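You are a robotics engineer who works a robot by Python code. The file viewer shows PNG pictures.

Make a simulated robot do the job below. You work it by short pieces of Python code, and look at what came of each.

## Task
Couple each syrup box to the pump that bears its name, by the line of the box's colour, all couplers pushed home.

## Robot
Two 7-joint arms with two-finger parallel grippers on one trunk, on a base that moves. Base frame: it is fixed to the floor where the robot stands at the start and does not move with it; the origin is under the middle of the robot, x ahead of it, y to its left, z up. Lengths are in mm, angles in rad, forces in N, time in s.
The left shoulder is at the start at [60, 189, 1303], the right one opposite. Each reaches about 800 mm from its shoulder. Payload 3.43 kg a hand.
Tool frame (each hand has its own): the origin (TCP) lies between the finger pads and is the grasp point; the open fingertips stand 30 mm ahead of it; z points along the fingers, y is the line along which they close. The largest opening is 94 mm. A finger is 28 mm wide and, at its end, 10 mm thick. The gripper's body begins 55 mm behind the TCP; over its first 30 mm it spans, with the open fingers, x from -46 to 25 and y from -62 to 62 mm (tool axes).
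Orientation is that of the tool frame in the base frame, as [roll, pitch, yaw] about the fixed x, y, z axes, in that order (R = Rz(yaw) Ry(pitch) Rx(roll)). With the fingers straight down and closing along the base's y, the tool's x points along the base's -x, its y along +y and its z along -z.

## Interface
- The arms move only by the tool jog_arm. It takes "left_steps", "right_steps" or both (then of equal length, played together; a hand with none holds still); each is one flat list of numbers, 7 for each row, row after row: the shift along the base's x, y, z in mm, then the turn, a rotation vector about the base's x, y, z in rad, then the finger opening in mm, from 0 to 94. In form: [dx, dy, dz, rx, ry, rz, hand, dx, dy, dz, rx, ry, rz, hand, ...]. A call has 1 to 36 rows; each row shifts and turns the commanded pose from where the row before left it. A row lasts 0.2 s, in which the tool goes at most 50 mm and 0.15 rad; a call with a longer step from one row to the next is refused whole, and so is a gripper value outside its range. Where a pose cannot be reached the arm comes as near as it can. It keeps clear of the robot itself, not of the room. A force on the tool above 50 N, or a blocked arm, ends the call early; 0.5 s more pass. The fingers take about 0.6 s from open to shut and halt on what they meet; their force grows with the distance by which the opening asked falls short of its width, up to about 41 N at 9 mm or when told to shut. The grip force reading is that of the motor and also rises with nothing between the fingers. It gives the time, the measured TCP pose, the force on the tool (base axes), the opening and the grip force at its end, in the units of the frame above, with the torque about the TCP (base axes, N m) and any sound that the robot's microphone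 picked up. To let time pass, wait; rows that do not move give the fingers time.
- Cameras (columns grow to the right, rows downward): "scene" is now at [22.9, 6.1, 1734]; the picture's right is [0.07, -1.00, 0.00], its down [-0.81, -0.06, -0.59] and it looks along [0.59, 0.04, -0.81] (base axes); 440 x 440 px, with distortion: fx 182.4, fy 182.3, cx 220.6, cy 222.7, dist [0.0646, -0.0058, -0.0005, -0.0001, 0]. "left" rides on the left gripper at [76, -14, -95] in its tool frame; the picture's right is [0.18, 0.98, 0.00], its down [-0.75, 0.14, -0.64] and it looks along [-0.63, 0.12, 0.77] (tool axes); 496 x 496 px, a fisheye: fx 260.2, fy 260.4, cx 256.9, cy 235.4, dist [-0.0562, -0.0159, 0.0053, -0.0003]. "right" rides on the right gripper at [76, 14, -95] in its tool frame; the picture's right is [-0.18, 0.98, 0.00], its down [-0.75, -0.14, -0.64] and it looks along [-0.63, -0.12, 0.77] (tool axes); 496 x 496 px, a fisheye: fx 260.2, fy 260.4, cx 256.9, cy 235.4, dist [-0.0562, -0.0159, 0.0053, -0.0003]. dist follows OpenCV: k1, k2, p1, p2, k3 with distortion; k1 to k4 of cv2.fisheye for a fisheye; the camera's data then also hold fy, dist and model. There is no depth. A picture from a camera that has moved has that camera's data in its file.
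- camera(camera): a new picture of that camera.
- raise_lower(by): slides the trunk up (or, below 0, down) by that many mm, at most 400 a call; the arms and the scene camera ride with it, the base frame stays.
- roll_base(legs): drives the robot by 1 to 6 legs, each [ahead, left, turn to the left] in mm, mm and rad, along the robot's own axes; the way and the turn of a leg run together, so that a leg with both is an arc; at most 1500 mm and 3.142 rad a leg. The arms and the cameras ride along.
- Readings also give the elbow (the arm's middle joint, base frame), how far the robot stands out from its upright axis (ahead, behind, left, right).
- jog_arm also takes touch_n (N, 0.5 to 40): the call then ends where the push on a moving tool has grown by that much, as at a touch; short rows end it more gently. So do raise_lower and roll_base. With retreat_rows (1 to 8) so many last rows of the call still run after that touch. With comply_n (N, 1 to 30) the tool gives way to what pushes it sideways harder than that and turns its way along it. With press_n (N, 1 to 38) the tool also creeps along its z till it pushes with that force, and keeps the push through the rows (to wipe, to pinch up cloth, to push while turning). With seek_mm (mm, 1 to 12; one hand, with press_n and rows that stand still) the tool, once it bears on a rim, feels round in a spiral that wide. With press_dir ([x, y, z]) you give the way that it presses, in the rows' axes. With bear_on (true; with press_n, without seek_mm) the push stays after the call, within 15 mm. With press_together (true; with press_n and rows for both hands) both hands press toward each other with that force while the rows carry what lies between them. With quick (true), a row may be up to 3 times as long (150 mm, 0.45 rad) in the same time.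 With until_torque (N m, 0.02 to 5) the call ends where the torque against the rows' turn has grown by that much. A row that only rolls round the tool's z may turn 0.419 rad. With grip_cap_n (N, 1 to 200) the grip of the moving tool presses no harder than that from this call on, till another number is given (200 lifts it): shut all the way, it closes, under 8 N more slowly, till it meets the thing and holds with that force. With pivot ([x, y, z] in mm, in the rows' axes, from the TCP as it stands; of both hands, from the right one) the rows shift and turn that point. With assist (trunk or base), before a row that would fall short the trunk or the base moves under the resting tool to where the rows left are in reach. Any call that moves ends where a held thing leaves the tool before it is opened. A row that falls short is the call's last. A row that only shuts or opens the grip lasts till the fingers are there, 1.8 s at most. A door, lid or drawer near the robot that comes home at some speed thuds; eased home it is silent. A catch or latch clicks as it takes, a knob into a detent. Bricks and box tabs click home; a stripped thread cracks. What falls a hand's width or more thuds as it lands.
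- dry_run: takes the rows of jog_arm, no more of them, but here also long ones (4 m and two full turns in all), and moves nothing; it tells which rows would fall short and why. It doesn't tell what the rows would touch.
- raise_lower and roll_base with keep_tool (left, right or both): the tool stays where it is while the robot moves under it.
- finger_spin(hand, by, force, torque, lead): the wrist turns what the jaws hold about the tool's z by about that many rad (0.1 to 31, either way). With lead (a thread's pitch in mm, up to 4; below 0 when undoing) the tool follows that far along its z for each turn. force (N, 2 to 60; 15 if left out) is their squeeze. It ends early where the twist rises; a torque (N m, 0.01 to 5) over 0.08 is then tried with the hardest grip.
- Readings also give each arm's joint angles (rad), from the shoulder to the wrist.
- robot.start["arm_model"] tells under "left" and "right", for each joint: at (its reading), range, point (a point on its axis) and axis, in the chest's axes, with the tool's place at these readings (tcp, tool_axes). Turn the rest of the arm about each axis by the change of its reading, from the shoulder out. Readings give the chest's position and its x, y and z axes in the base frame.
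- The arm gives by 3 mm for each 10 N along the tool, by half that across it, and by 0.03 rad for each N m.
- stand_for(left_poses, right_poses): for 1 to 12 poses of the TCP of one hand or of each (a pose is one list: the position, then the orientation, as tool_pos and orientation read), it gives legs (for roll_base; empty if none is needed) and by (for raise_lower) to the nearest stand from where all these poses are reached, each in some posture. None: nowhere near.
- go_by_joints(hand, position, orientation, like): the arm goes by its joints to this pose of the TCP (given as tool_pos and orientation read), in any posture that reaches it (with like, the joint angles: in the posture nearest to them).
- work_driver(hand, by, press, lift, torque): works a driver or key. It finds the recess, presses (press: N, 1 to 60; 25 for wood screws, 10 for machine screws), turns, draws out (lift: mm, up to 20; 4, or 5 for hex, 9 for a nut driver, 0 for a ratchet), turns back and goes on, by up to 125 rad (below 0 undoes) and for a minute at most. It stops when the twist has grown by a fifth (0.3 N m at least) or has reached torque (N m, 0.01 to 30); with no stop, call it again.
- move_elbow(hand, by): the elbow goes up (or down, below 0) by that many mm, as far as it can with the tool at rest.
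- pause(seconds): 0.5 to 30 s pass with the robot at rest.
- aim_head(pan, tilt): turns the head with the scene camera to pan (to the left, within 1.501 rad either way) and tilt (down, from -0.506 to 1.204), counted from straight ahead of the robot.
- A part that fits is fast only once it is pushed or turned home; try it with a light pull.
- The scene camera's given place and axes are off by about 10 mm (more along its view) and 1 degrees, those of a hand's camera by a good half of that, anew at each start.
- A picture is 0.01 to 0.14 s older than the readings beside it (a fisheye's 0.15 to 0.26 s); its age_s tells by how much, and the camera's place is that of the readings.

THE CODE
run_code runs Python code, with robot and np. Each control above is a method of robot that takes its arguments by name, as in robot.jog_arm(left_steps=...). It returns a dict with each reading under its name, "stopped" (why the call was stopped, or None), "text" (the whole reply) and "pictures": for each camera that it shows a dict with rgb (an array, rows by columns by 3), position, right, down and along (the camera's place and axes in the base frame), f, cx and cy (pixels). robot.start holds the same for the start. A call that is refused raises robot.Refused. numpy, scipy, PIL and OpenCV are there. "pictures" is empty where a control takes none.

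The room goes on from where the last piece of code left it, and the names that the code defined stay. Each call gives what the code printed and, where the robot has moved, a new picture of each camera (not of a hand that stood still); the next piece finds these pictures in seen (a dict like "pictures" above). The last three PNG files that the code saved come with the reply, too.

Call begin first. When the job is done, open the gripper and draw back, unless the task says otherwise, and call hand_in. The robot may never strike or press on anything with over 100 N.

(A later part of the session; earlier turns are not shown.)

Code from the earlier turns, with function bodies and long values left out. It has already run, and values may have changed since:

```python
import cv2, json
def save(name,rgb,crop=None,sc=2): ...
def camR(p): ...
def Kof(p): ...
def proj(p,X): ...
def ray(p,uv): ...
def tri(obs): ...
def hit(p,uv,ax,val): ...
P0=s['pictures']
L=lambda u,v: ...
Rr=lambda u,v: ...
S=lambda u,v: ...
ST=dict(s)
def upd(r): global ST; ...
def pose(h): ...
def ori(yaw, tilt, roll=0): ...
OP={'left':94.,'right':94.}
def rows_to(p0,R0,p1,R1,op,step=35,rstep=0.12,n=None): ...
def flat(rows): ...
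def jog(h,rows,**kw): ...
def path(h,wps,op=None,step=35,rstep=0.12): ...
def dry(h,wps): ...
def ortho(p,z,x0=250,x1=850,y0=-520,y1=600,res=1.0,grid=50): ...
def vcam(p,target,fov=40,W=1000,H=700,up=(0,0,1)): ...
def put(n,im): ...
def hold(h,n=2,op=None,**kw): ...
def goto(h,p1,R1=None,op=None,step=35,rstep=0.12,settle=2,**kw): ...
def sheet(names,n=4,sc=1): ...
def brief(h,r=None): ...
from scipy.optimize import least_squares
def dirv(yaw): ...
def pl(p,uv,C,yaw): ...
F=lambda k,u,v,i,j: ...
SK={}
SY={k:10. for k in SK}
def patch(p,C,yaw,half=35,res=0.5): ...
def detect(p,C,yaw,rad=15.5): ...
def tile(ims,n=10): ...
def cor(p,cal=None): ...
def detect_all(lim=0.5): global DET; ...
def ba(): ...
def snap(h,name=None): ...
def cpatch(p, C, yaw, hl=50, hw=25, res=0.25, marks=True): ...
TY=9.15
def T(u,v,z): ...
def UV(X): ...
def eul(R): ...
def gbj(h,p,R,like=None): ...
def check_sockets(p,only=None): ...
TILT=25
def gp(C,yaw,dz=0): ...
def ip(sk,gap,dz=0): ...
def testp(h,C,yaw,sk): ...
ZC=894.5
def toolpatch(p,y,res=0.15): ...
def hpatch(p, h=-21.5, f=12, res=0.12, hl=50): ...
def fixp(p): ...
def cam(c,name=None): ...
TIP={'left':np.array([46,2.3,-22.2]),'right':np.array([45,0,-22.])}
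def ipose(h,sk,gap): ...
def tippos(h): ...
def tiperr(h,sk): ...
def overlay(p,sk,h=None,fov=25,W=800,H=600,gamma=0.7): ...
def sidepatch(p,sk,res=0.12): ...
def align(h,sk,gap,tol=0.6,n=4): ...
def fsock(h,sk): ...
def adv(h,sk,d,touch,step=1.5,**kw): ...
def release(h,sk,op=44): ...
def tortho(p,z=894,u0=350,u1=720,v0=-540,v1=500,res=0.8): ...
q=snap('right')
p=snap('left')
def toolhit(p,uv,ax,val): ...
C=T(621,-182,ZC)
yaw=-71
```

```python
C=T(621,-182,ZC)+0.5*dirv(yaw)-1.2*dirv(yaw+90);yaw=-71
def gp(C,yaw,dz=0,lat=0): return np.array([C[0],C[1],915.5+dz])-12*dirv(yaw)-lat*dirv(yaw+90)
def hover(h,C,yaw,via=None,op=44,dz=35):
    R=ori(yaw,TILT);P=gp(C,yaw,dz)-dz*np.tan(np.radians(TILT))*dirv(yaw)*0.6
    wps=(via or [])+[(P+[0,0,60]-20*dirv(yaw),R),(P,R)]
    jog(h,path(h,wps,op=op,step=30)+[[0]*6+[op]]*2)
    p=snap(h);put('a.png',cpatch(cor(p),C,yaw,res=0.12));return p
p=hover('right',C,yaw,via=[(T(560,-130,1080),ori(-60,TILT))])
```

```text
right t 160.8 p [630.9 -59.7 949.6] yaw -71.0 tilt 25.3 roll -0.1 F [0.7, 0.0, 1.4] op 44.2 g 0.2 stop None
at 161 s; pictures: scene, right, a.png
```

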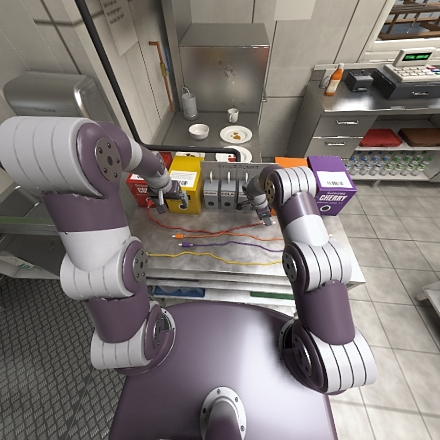

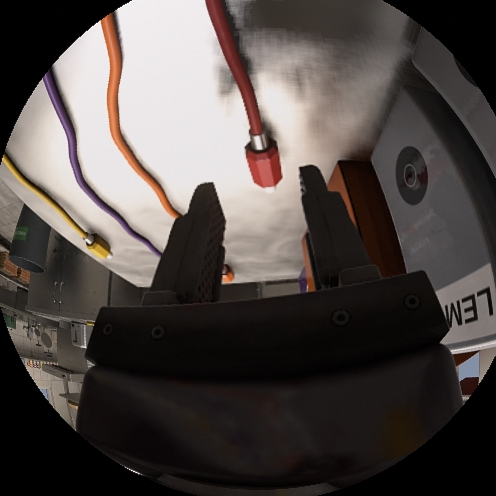

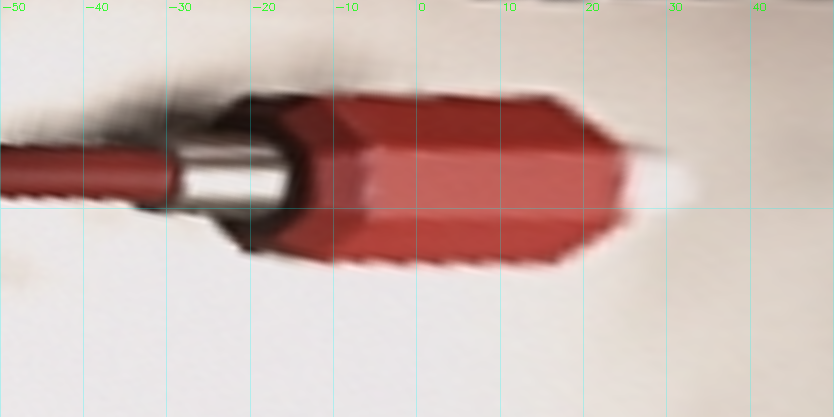

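```python
C=C+3.4*dirv(yaw+90);yaw=-71.8
goto('right',gp(C,yaw,6),ori(yaw,TILT),step=8,touch_n=4)
p=snap('right');print(p['tp'])
r=jog('right',[[0,0,-1.5,0,0,0,44]]*9,touch_n=3)
p=snap('right');print(p['tp'])
put('a.png',cpatch(cor(p),C,yaw,res=0.12))
```

```text
right t 163.2 p [641.7 -70.2 920.7] yaw -71.6 tilt 25.0 roll 0.2 F [-0.2, -0.2, -0.9] op 44.2 g 0.0 stop None
[643.09 -70.15 921.81]
right t 166.0 p [642.3 -70.6 913.6] yaw -71.6 tilt 25.0 roll 0.2 F [0.4, 0.1, 0.7] op 44.2 g 0.1 stop stopped in row 8 (right hand): the force on the tool changed by as much as was asked; the commanded pose now lies on the row's line, as far along as the tool got
    >> stopped in row 8 (right hand): the force on the tool changed by as much as was asked; the commanded pose now lies on the row's line, as far along as the tool got
[641.81 -70.41 912.65]
at 167 s; pictures: scene, right, a.png
```

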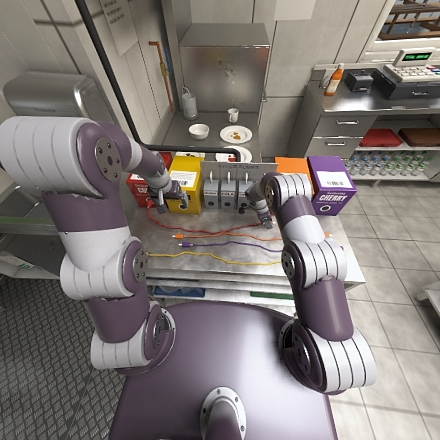

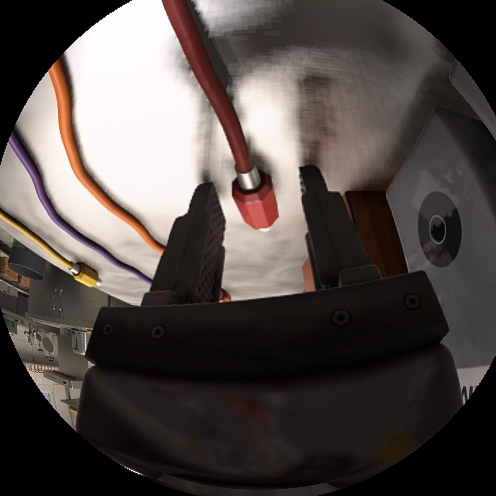

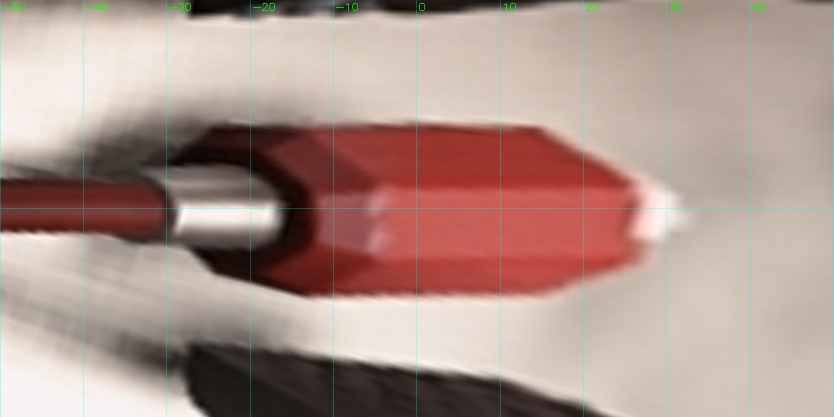

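```python
G={}
def grip(h,name):
    jog(h,[[0]*6+[28]]*2+[[0]*7]*3)
    g=snap(h);G[name]=g;print('grasp z',g['tp'],ST[h+'_tool_pos']);return g
jog('right',[[0,0,1.25,0,0,0,44]]*2+[[0]*6+[44]]*2)
pg=snap('right');print(pg['tp'])
g=grip('right','redR')
goto('right',g['tp']-15*dirv(yaw)-10*dirv(TY)+[0,0,44],step=12)
g1=snap('right')
put('a.png',np.vstack([hpatch(pg),hpatch(g),hpatch(g1)]))
```

```text
right t 167.4 p [640.8 -70.9 914.5] yaw -71.7 tilt 24.9 roll 0.1 F [-0.3, 0.5, 0.6] op 44.2 g 0.0 stop None
[640.67 -69.47 914.6 ]
right t 169.6 p [641.2 -71.4 914.7] yaw -71.4 tilt 24.6 roll 0.2 F [-0.3, -0.2, 0.1] op 19.1 g 41.6 stop None
grasp z [642.31 -70.32 915.69] [np.float64(642.3077088547476), np.float64(-70.31599394772884), np.float64(915.6895398628614)]
right t 171.7 p [626.5 -58.7 959.6] yaw -71.7 tilt 24.7 roll 0.1 F [0.7, -0.3, 0.6] op 19.1 g 41.0 stop None
at 172 s; pictures: scene, right, a.png
```

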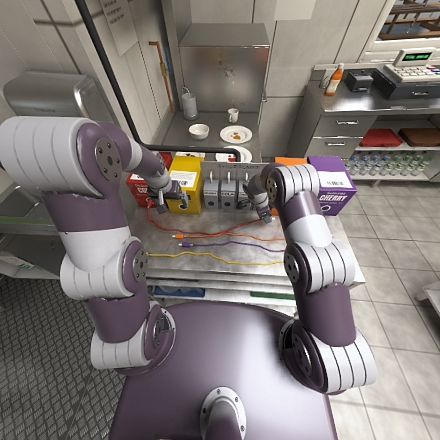

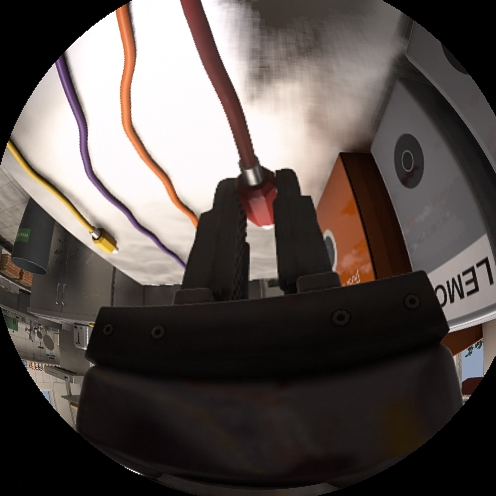

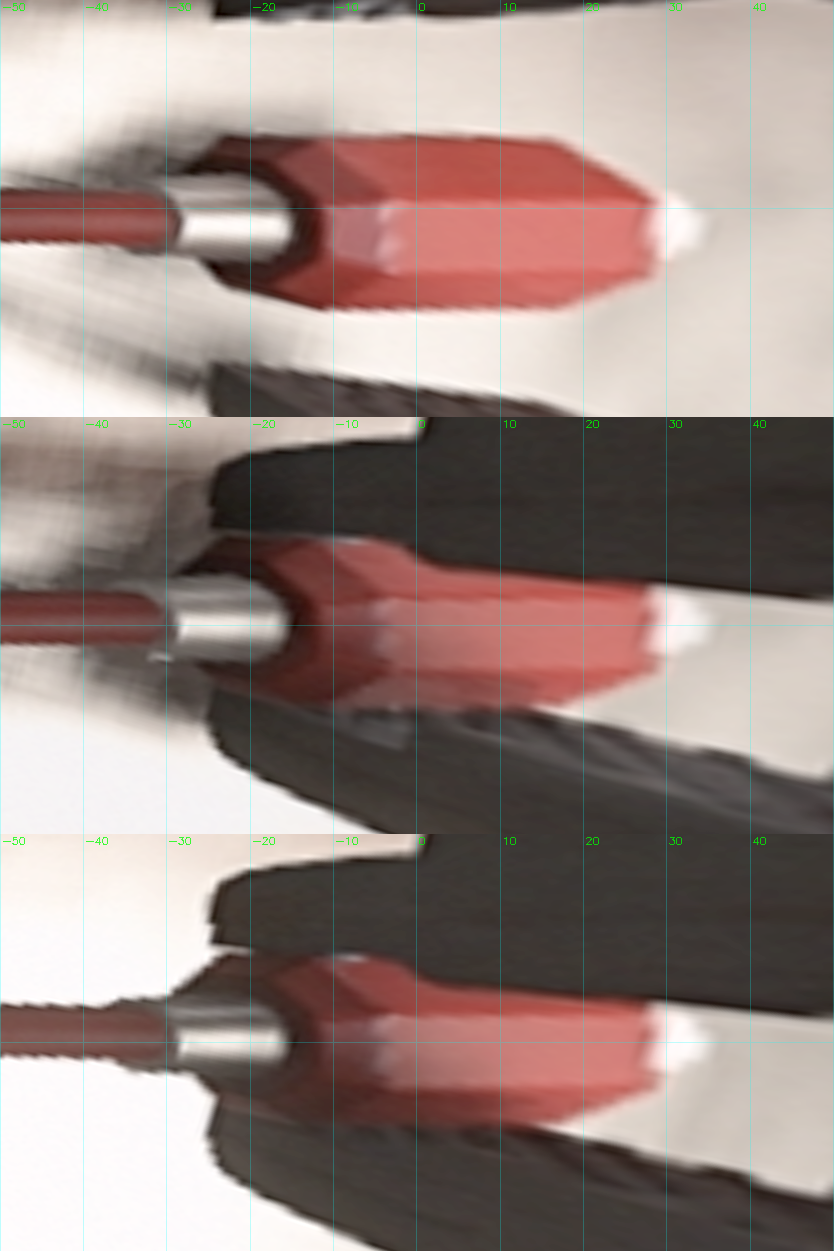

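```python
TIP['right']=np.array([44.5,0.3,-23.8])
P1,R1=ipose('right','Pcola',25)
rows=path('right',[(T(590,-110,960),ori(-35,TILT)),(T(600,-40,960),ori(0,TILT)),(P1,R1)],step=15,rstep=0.09)
jog('right',rows+[[0]*7]*2)
p=align('right','Pcola',7)
put('a.png',overlay(p,'Pcola','right',35))
dry('left',[(T(560,190,1010),ori(-45,42))])
```

```text
right t 176.8 p [610.1 120.1 959.5] yaw 9.1 tilt 25.1 roll 0.3 F [1.5, -0.7, 0.4] op 19.1 g 40.7 stop None
right t 177.8 p [627.1 122.5 957.6] yaw 8.9 tilt 25.2 roll -0.4 F [0.8, 0.1, 0.1] op 19.1 g 41.3 stop None
   err [-6.51  1.57  0.18]
right t 179.0 p [627.  122.  958.4] yaw 9.0 tilt 25.1 roll -0.3 F [0.5, 0.1, -1.0] op 19.1 g 41.0 stop None
   err [-6.26 -0.15 -1.01]
right t 180.3 p [627.2 121.  959.3] yaw 9.5 tilt 24.5 roll 0.1 F [0.6, 0.0, 0.4] op 19.1 g 41.6 stop None
   err [-6.36 -0.55 -0.87]
right t 181.6 p [626.1 122.8 959.9] yaw 8.9 tilt 25.5 roll 0.2 F [1.0, -0.3, -0.9] op 19.1 g 41.2 stop None
   err [-8.71  1.44  0.24]
every row is in reach
at 182 s; pictures: scene, right, a.png
```

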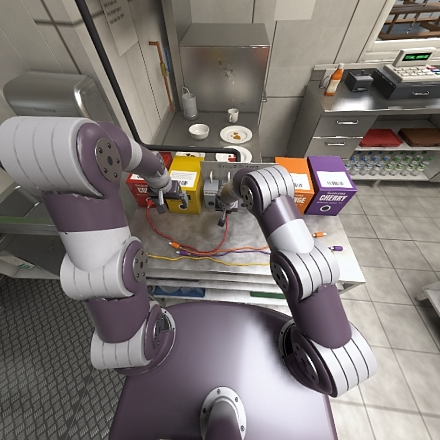

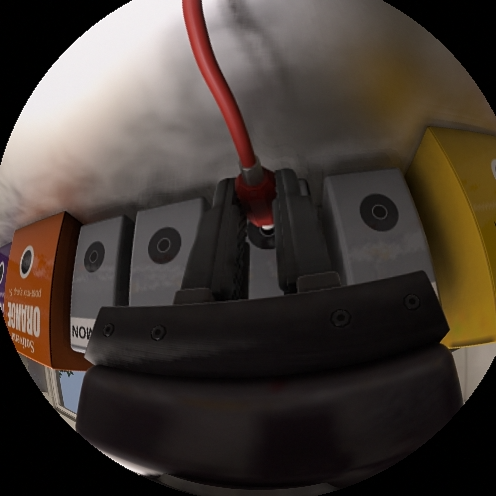

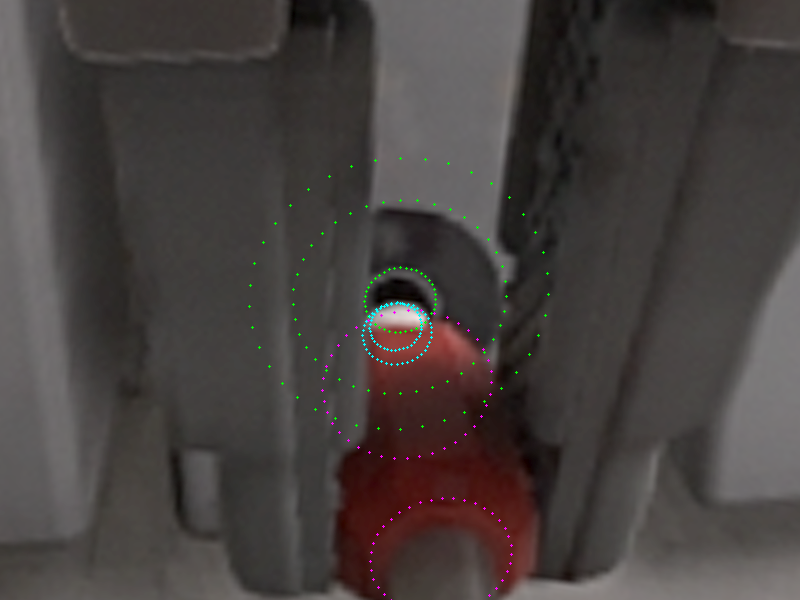

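```python
sc=cam('scene');pl_=cam('left')
put('a.png',np.vstack([tortho(sc,892,u0=300),tortho(pl_,892,u0=300)]))
```

```text
at 182 s; pictures: a.png
```

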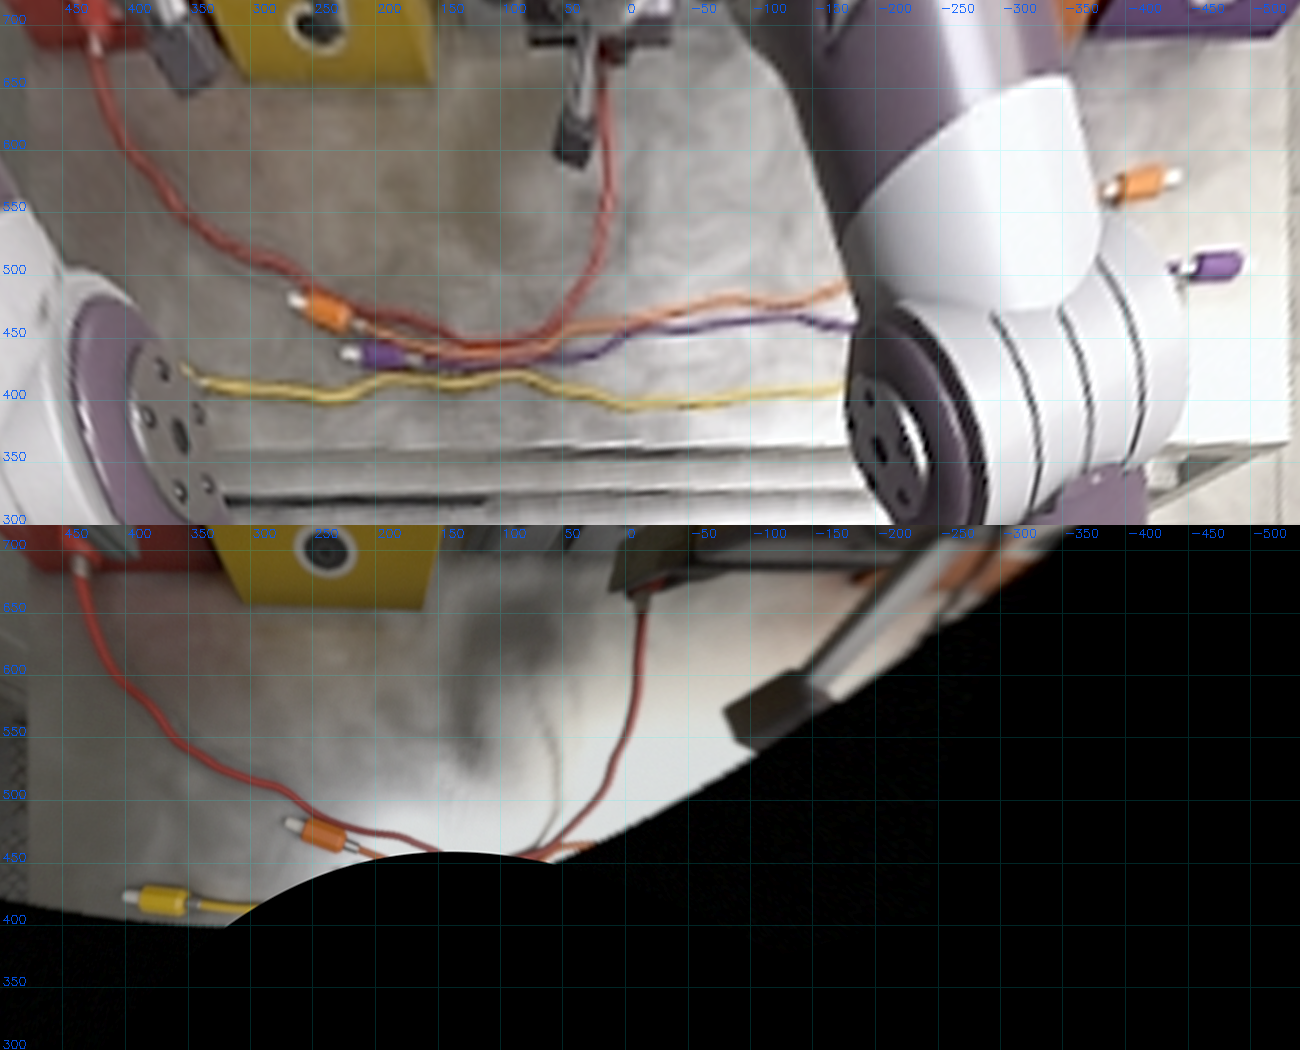

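```python
def localize(p,verbose=True):
    h=p['cam'];q=cor(p);obs=[]
    for sk in SK:
        uv=proj(q,SK[sk]);d=SK[sk]-q['position']
        if np.hypot(*(uv-248))>235 or np.linalg.norm(d)>400 or d@dirv(10)/np.linalg.norm(d)<0.45: continue
        uv,e,rad,im,X=detect(q,SK[sk],SY[sk],15.1)
        if e<0.5 and abs(rad-14.9)<0.7 and np.linalg.norm(X-SK[sk])<5: obs.append((sk,uv))
    pr=np.array(p.get('tread',p['tp']))-p['tp']
    def res(x):
        qq=dict(q);qq['position']=q['position']+x
        return np.concatenate([(proj(qq,SK[sk])-uv)/0.45 for sk,uv in obs]+[x/0.6,(x-pr)/0.7])
    x=least_squares(res,np.zeros(3),loss='soft_l1').x
    out=dict(p);out['position']=p['position']+x;out['tp']=p['tp']+x
    ST[h+'_tool_pos']=list(out['tp'])
    if verbose: print('   loc',[o[0] for o in obs],'shift',UV(x))
    return out
def snap(h,name=None,loc=True):
    r=upd(robot.pause(seconds=0.6));t=r[h+'_tool_pos'];p=cam(h,name);p['tread']=t
    return localize(p) if loc else p
goto('left',T(560,190,1010),ori(-45,42))
q=snap('left');p=snap('right');print(tiperr('right','Pcola'))
put('a.png',overlay(p,'Pcola','right',35));put('b.png',sidepatch(q,'Pcola'))
```

```text
left t 184.7 p [ 523.   276.  1009.3] yaw -45.0 tilt 42.1 roll 0.2 F [-0.3, 0.6, 0.2] op 94.2 g 0.1 stop None
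   loc ['Blemon', 'Porange'] shift [ 0.57  0.96 -0.28]
   loc ['Porange', 'Pcherry', 'Plemon'] shift [ 0.44 -0.85  0.74]
[-8.24  0.76  0.97]
at 186 s; pictures: scene, left, a.png, b.png
```

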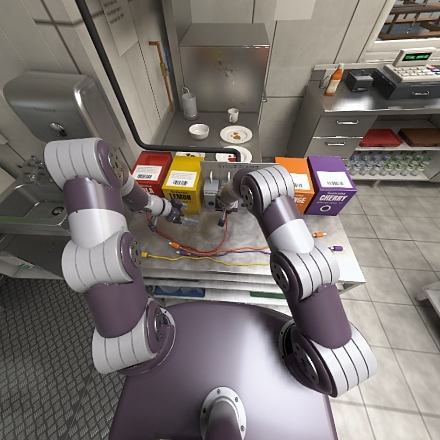

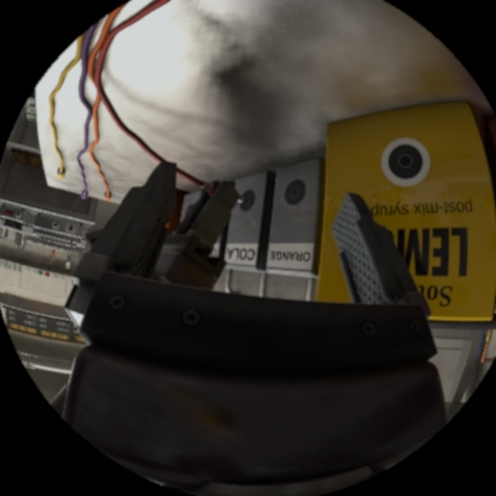

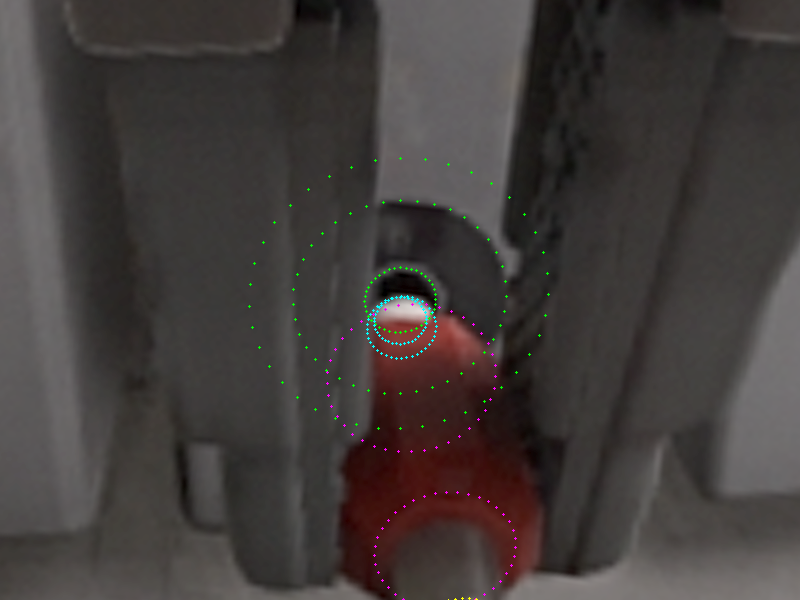

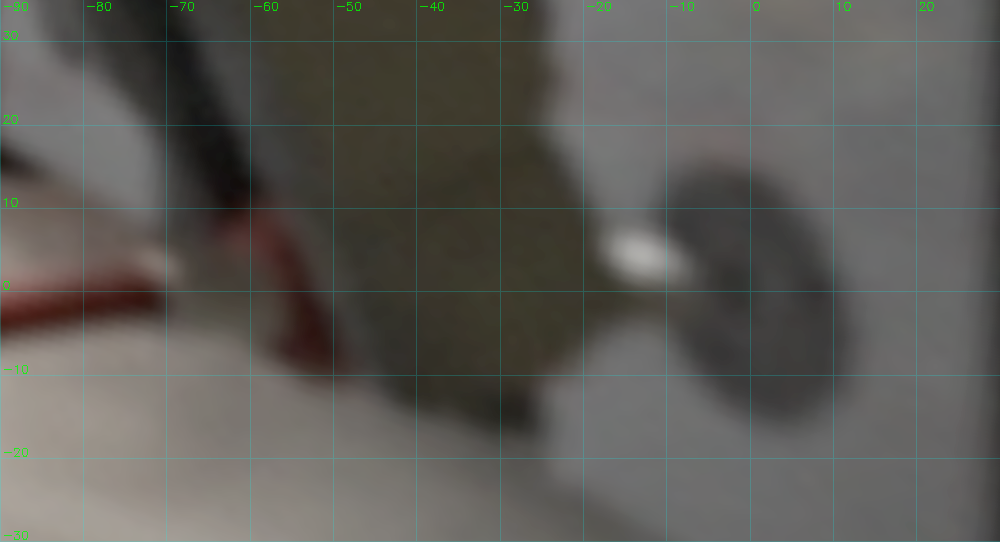

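```python
TIP['right']=np.array([44.0,0.3,-23.3])
def nudge(h,sk,gap):
    e=tiperr(h,sk);y=SY[sk];d=-(e[0]+gap)*dirv(y)-e[1]*dirv(y+90)-np.array([0,0,e[2]])
    jog(h,[[*(d/2),0,0,0,OP[h]]]*2+[[0]*6+[OP[h]]]*2);p=snap(h);print('   err',tiperr(h,sk));return p
HEARD=[]
def adv(h,sk,d,touch,step=1.5,**kw):
    n=int(np.ceil(abs(d)/step));v=dirv(SY[sk])*d/n
    r=jog(h,[[*v,0,0,0,OP[h]]]*n,touch_n=touch,**kw)
    r2=upd(robot.pause(seconds=0.6));f=fsock(h,sk);t=r2[h+'_tool_pos'];p=cam(h);p['tread']=t;p=localize(p,False)
    p['snap']=('snap' in r['text']) or ('snap' in r2['text']);p['F']=f;p['e']=tiperr(h,sk)
    if p['snap']: HEARD.append(sk)
    print('   tip',p['e'],'F',f,'T',ST[h+'_torque'],'SNAP' if p['snap'] else '')
    return p
p=nudge('right','Pcola',4)
p=adv('right','Pcola',11,7)
put('a.png',overlay(p,'Pcola','right',35))
```

```text
right t 186.8 p [629.5 123.1 958.3] yaw 8.9 tilt 25.5 roll 0.2 F [0.6, -0.2, 1.3] op 19.1 g 40.7 stop None
   loc ['Porange', 'Pcherry', 'Plemon'] shift [-0.86 -0.35  0.17]
   err [-4.67 -0.11 -0.31]
right t 189.3 p [639.7 124.2 958.7] yaw 8.9 tilt 25.5 roll 0.1 F [-3.0, -0.3, 2.5] op 19.1 g 41.2 stop None
   tip [ 5.28 -0.34  0.26] F [-3.37  0.38  2.04] T [0.02, 0.01, 0.02]
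at 190 s; pictures: scene, right, a.png
```

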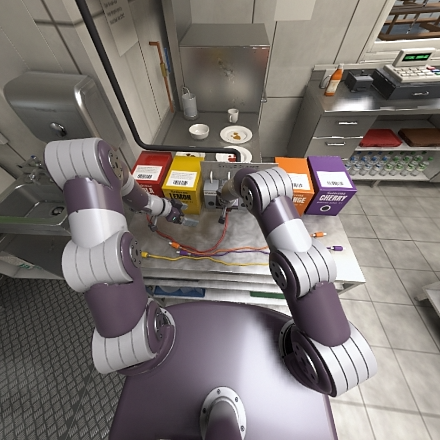

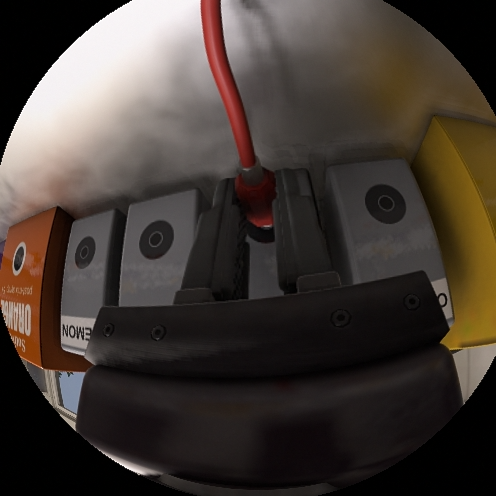

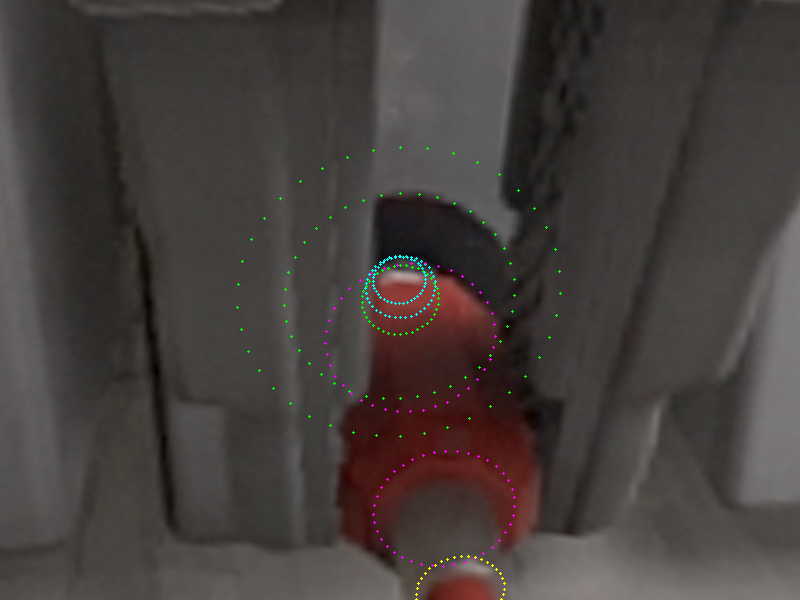

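```python
def home(h,sk,fmax=20):
    for i in range(8):
        e=tiperr(h,sk);f=fsock(h,sk)
        d=6 if e[0]<9 else 3
        p=adv(h,sk,d,max(2,min(8,fmax+f[0])),step=1)
        if p['snap'] or -p['F'][0]>fmax-2 or p['e'][0]>19: break
    return p
p=home('right','Pcola')
put('a.png',overlay(p,'Pcola','right',35))
```

```text
right t 191.4 p [645.8 125.8 959.3] yaw 9.0 tilt 25.4 roll 0.1 F [-6.0, -0.2, 4.4] op 19.1 g 41.4 stop None
   tip [10.58 -0.48  0.45] F [-6.58  0.24  3.47] T [0.02, 0.02, 0.02] 
right t 192.8 p [647.1 125.  958.2] yaw 9.0 tilt 25.2 roll 0.1 F [-10.6, -0.7, 3.4] op 19.1 g 41.0 stop None
   tip [11.85 -0.49  0.3 ] F [-10.28   0.53   3.64] T [-0.02, 0.11, 0.0] 
right t 194.4 p [649.3 125.8 958.6] yaw 8.9 tilt 25.0 roll 0.1 F [-9.8, -1.2, 3.7] op 19.1 g 41.4 stop None
    >> heard: snap
   tip [15.14 -0.38  0.31] F [-9.81  0.01  3.06] T [-0.02, 0.09, 0.02] SNAP
at 195 s; pictures: scene, right, a.png
```

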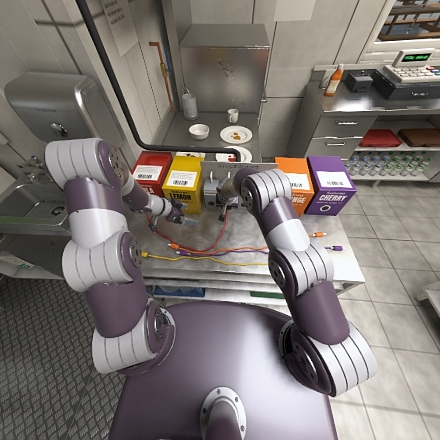

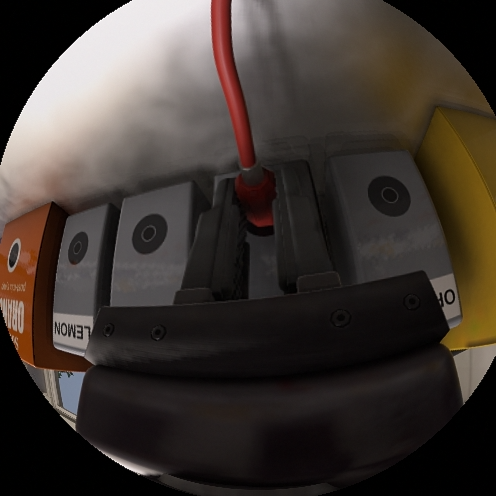

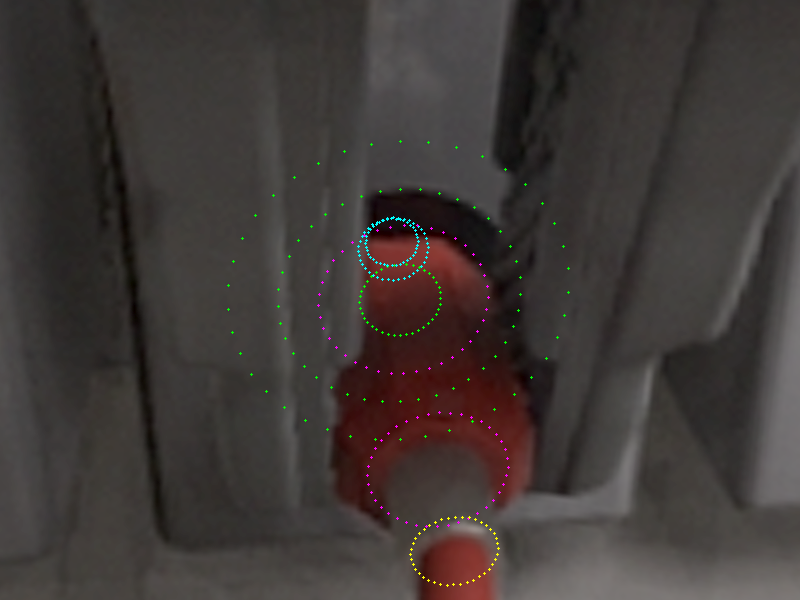

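```python
def finish(h,sk,extra=2):
    p=adv(h,sk,extra,8,step=1)
    p=adv(h,sk,(p['F'][0]-3.5)/2.4,30,step=1.5)
    if p['F'][0]<2: p=adv(h,sk,(p['F'][0]-3.5)/2.4,30,step=1.0)
    p=adv(h,sk,max(0.5,p['F'][0]/2.4),30,step=1.5)
    return p
finish('right','Pcola')
release('right','Pcola')
q=snap('left');p=snap('right')
put('a.png',overlay(p,'Pcola',None,35));put('b.png',sidepatch(q,'Pcola'))
```

```text
right t 195.6 p [651.3 125.5 959.4] yaw 8.9 tilt 25.0 roll 0.1 F [-10.7, -1.7, 4.1] op 19.1 g 41.0 stop None
   tip [16.51 -0.62  0.41] F [-10.15   0.15   3.85] T [-0.07, 0.1, 0.05] 
right t 197.3 p [651.1 125.5 959.2] yaw 8.8 tilt 25.4 roll 0.1 F [0.6, -2.6, 1.2] op 19.1 g 40.9 stop None
   tip [16.32 -0.4   0.5 ] F [ 2.83 -1.97  0.3 ] T [-0.06, -0.03, -0.01] 
right t 198.4 p [651.1 125.5 959.2] yaw 9.0 tilt 25.4 roll 0.1 F [0.6, -1.5, -0.8] op 19.1 g 41.2 stop None
   tip [16.31 -0.41  0.5 ] F [-0.14 -2.37  0.31] T [-0.05, 0.02, -0.04] 
right t 200.0 p [651.5 126.9 959.5] yaw 8.9 tilt 25.3 roll -0.0 F [0.2, -0.1, 0.1] op 43.8 g 0.1 stop None
right t 201.8 p [ 609.3  119.5 1017. ] yaw 8.9 tilt 25.3 roll -0.0 F [0.0, 0.3, 0.3] op 43.8 g 0.0 stop None
   loc ['Blemon', 'Porange'] shift [ 0.18 -0.35 -1.18]
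   loc ['Porange', 'Pcherry', 'Plemon'] shift [-0.61  0.45 -1.31]
at 203 s; pictures: scene, right, a.png, b.png
```

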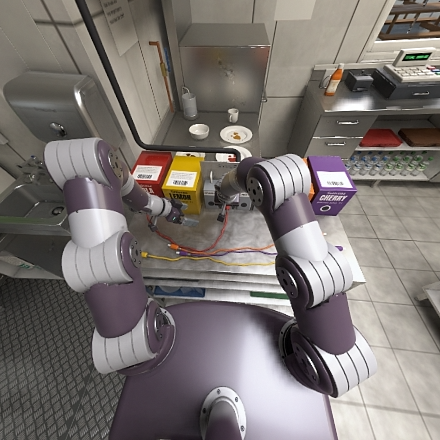

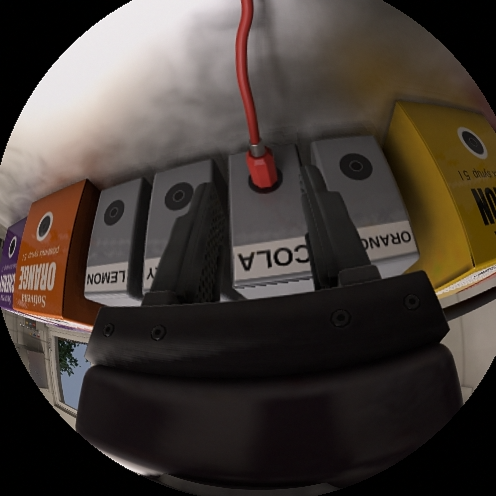

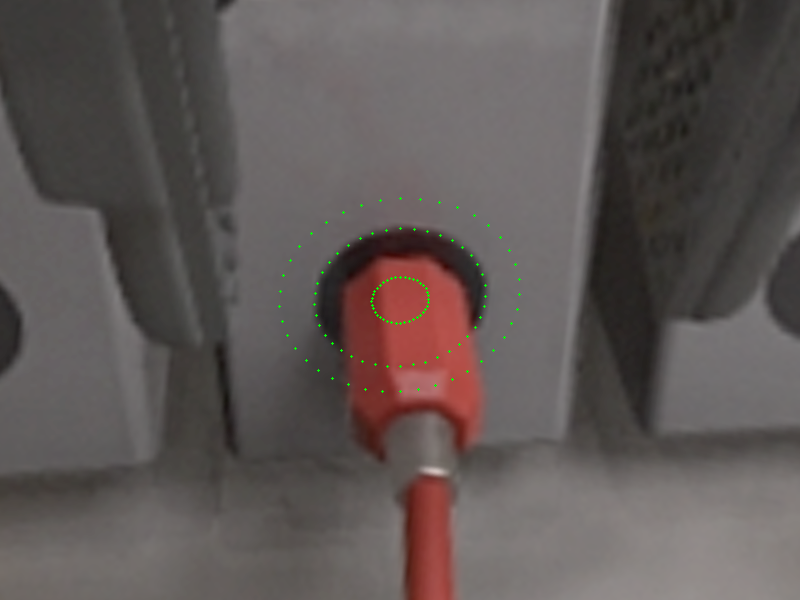

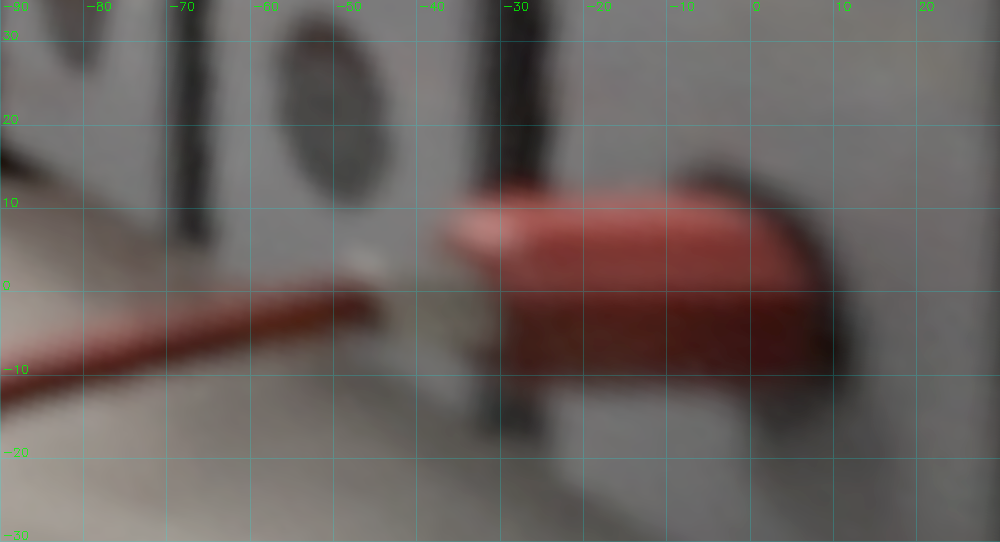

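```python
goto('right',T(520,-300,1080),ori(10,10),op=94)
goto('left',T(480,230,1050),ori(10,5),op=94)
q=snap('right');p=snap('left')
put('a.png',np.vstack([tortho(p,892,u0=330),tortho(q,892,u0=330)]))
put('b.png',tortho(p,892,u0=370,u1=560,v0=50,v1=350,res=0.25))
```

```text
right t 205.7 p [ 562.5 -215.  1078.1] yaw 10.1 tilt 10.0 roll 0.5 F [-0.4, -0.4, -0.4] op 94.1 g 0.1 stop None
left t 209.0 p [ 437.3  304.9 1048.9] yaw 10.0 tilt 5.3 roll -0.3 F [0.3, -0.4, -0.7] op 94.2 g 0.1 stop None
   loc ['Borange'] shift [ 0.05 -0.78 -0.38]
   loc ['Blemon'] shift [ 0.32  0.24 -1.7 ]
at 210 s; pictures: scene, right, left, a.png, b.png
```

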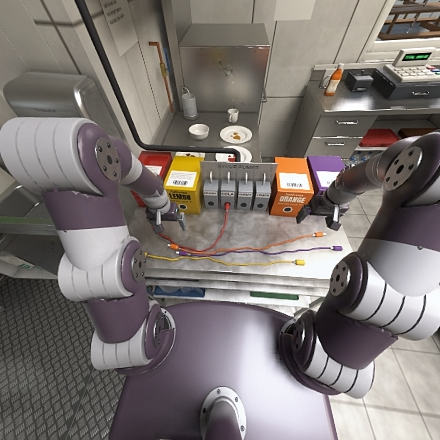

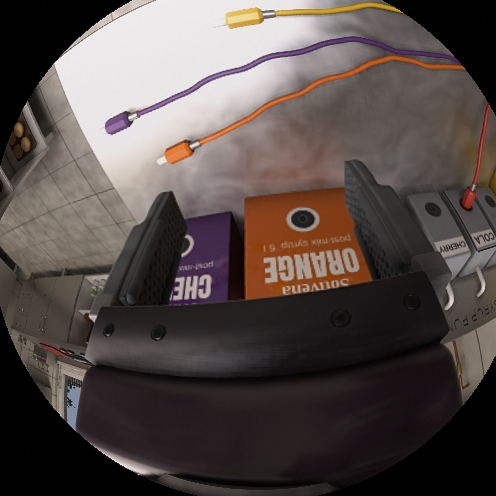

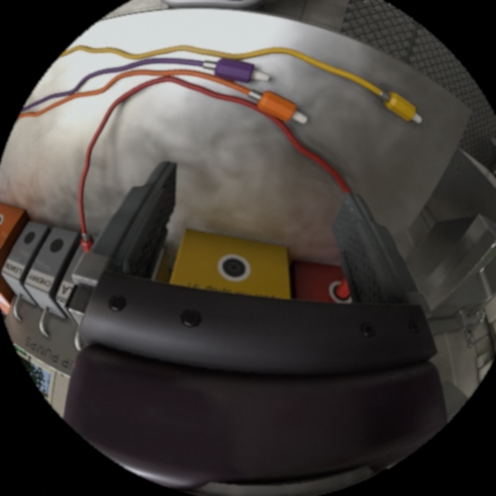

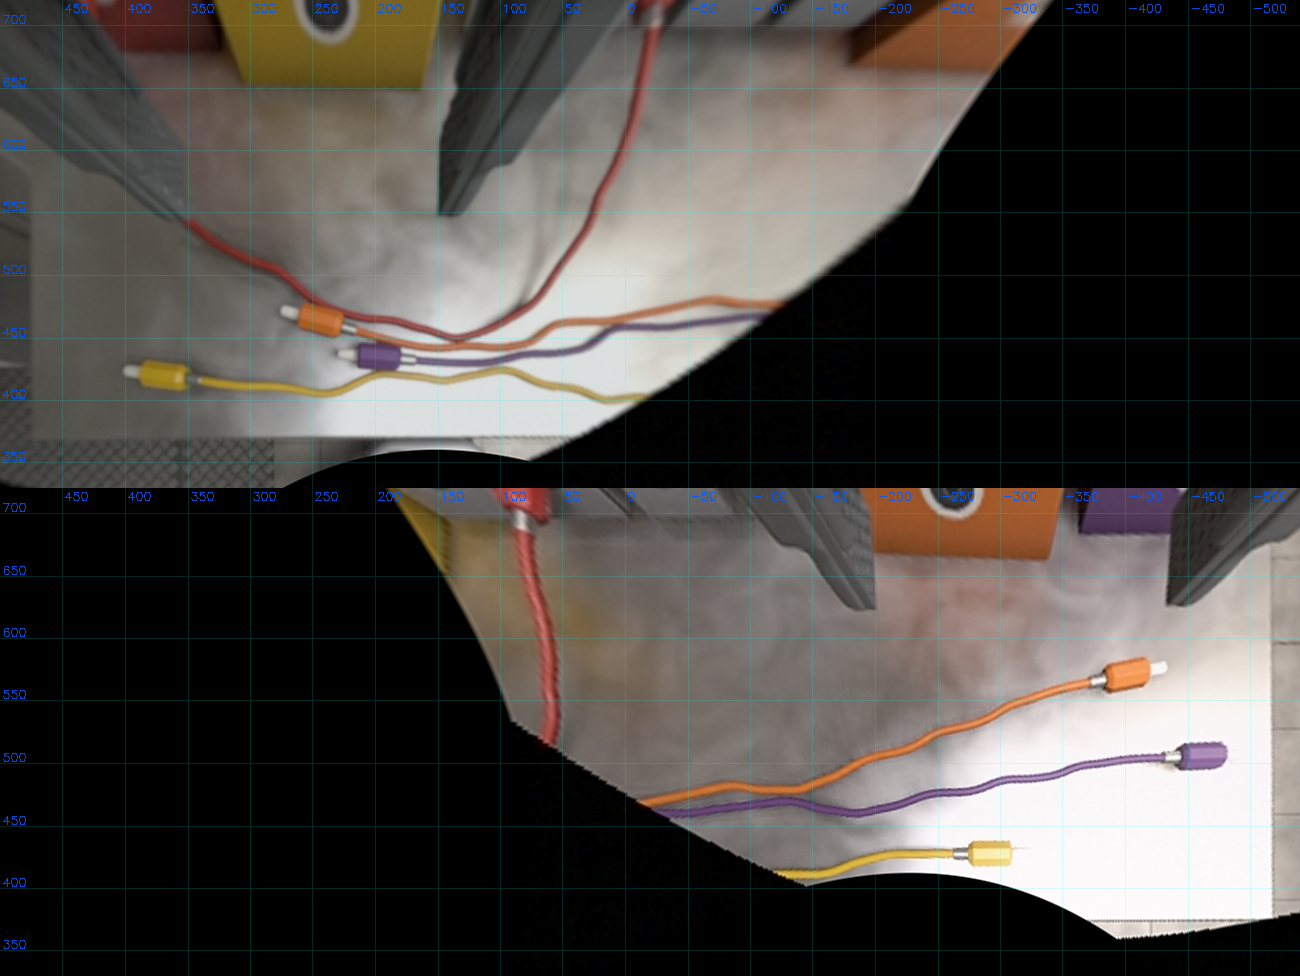

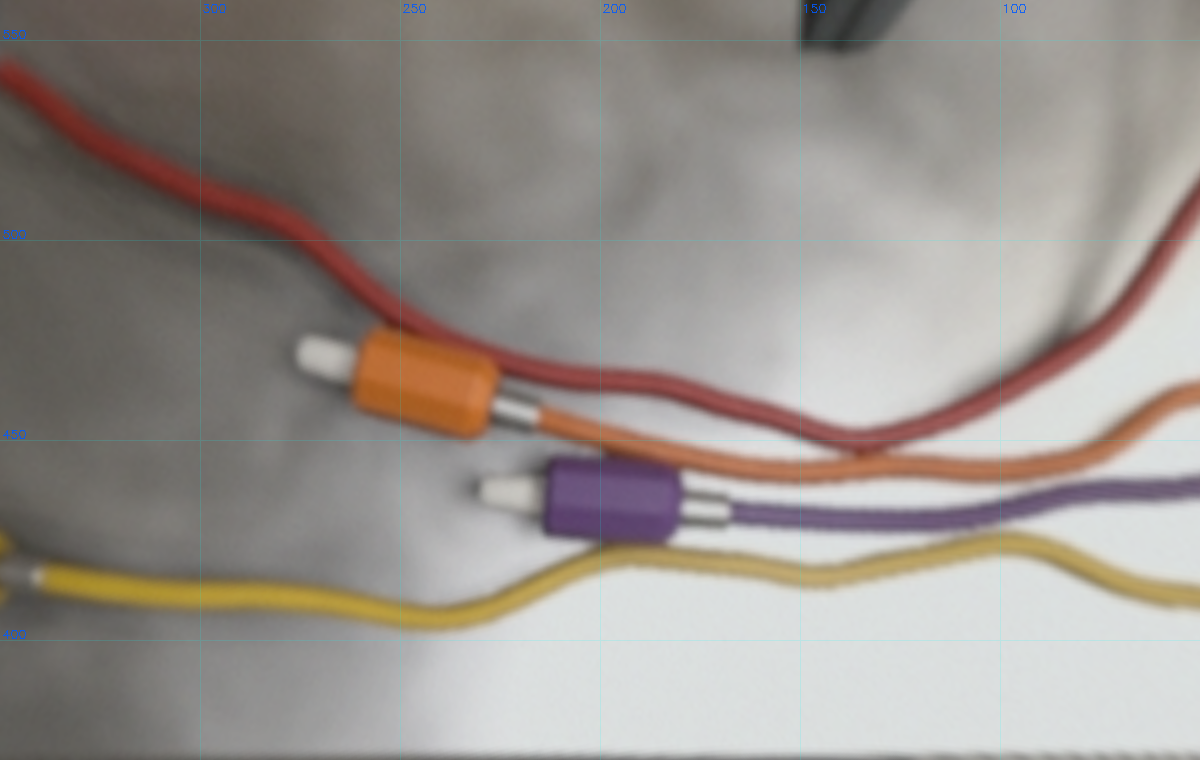

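```python
ZC=892.
C=T(464,243.5,ZC);yaw=84.9
def gp(C,yaw,dz=0,fw=14,lat=0): return np.array([C[0],C[1],915.3+dz])-fw*dirv(yaw)-lat*dirv(yaw+90)
p=hover('left',C,yaw,op=36)
```

```text
left t 213.7 p [416.  290.7 951.2] yaw 85.1 tilt 24.6 roll 0.3 F [0.2, 1.2, -0.5] op 35.8 g 0.0 stop None
   loc ['Blemon'] shift [-0.33 -0.07 -0.46]
at 214 s; pictures: scene, left, a.png
```

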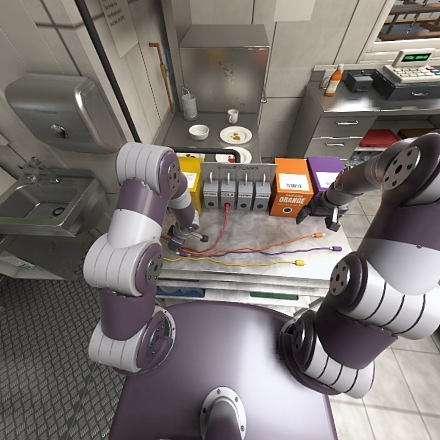

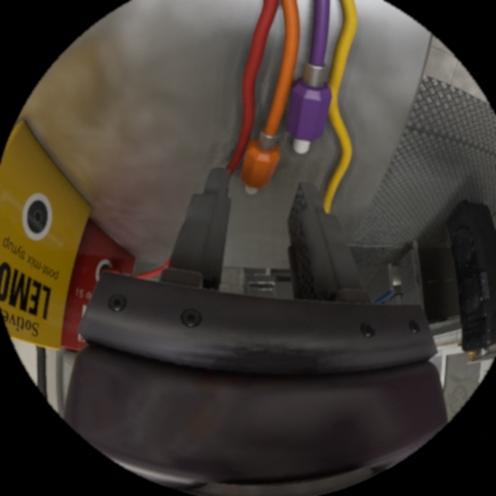

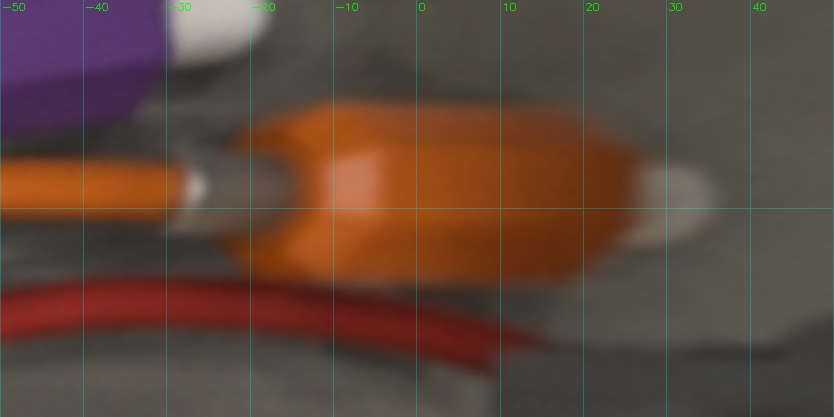

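```python
C=C+1.7*dirv(yaw+90)+1.5*dirv(yaw);yaw=yaw-1.8
goto('left',gp(C,yaw,18,10,2.3),ori(yaw,TILT),op=31,step=8)
p=snap('left');print(p['tp'])
goto('left',gp(C,yaw,5.5,10,2.3),ori(yaw,TILT),step=2,touch_n=3)
pg=snap('left');print(pg['tp'],gp(C,yaw,5.5,10,2.3))
put('a.png',cpatch(cor(pg),C,yaw,res=0.12))
```

```text
left t 215.4 p [421.1 303.7 932.9] yaw 83.4 tilt 25.3 roll 0.1 F [0.2, 0.1, -0.8] op 31.2 g 0.0 stop None
   loc ['Blemon'] shift [-0.19  0.15 -0.3 ]
[420.7  304.12 933.1 ]
left t 218.0 p [417.9 306.  920.2] yaw 82.9 tilt 24.9 roll -0.0 F [0.6, 0.5, -0.2] op 31.2 g 0.0 stop None
   loc ['Blemon'] shift [-0.31 -0.32  0.7 ]
[418.34 306.69 920.06] [418.9  305.63 920.8 ]
at 219 s; pictures: scene, left, a.png
```

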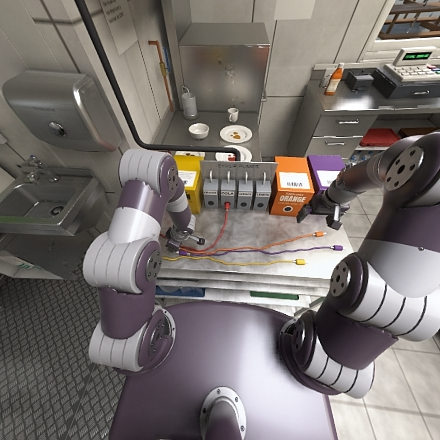

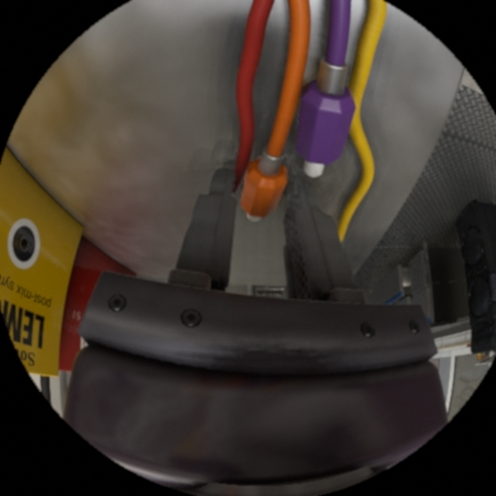

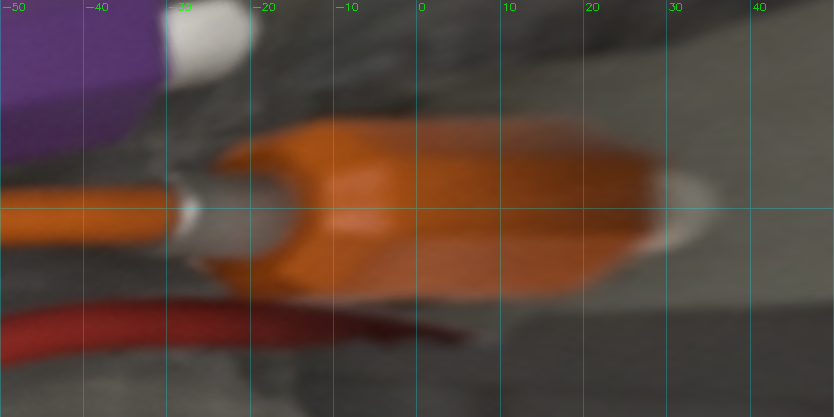

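```python
def grip(h,name,pre=25):
    jog(h,[[0]*6+[pre]]*2+[[0]*7]*3)
    g=snap(h);G[name]=g;print('grasp',g['tp']);return g
g=grip('left','orangeL')
goto('left',g['tp']+[0,0,40],step=10)
g1=snap('left')
put('a.png',np.vstack([hpatch(pg,-28.5,10),hpatch(g,-28.5,10),hpatch(g1,-28.5,10)]))
```

```text
left t 220.2 p [417.8 306.1 920.4] yaw 82.9 tilt 24.9 roll 0.1 F [0.0, 1.0, 1.1] op 19.3 g 41.9 stop None
   loc ['Blemon'] shift [-0.36 -0.24  0.76]
grasp [418.26 306.81 920.25]
left t 222.3 p [416.  305.5 960.5] yaw 82.9 tilt 24.9 roll 0.1 F [-0.2, -0.2, -0.2] op 19.3 g 41.5 stop None
   loc ['Blemon'] shift [-0.02  0.39  0.22]
at 223 s; pictures: scene, left, a.png
```

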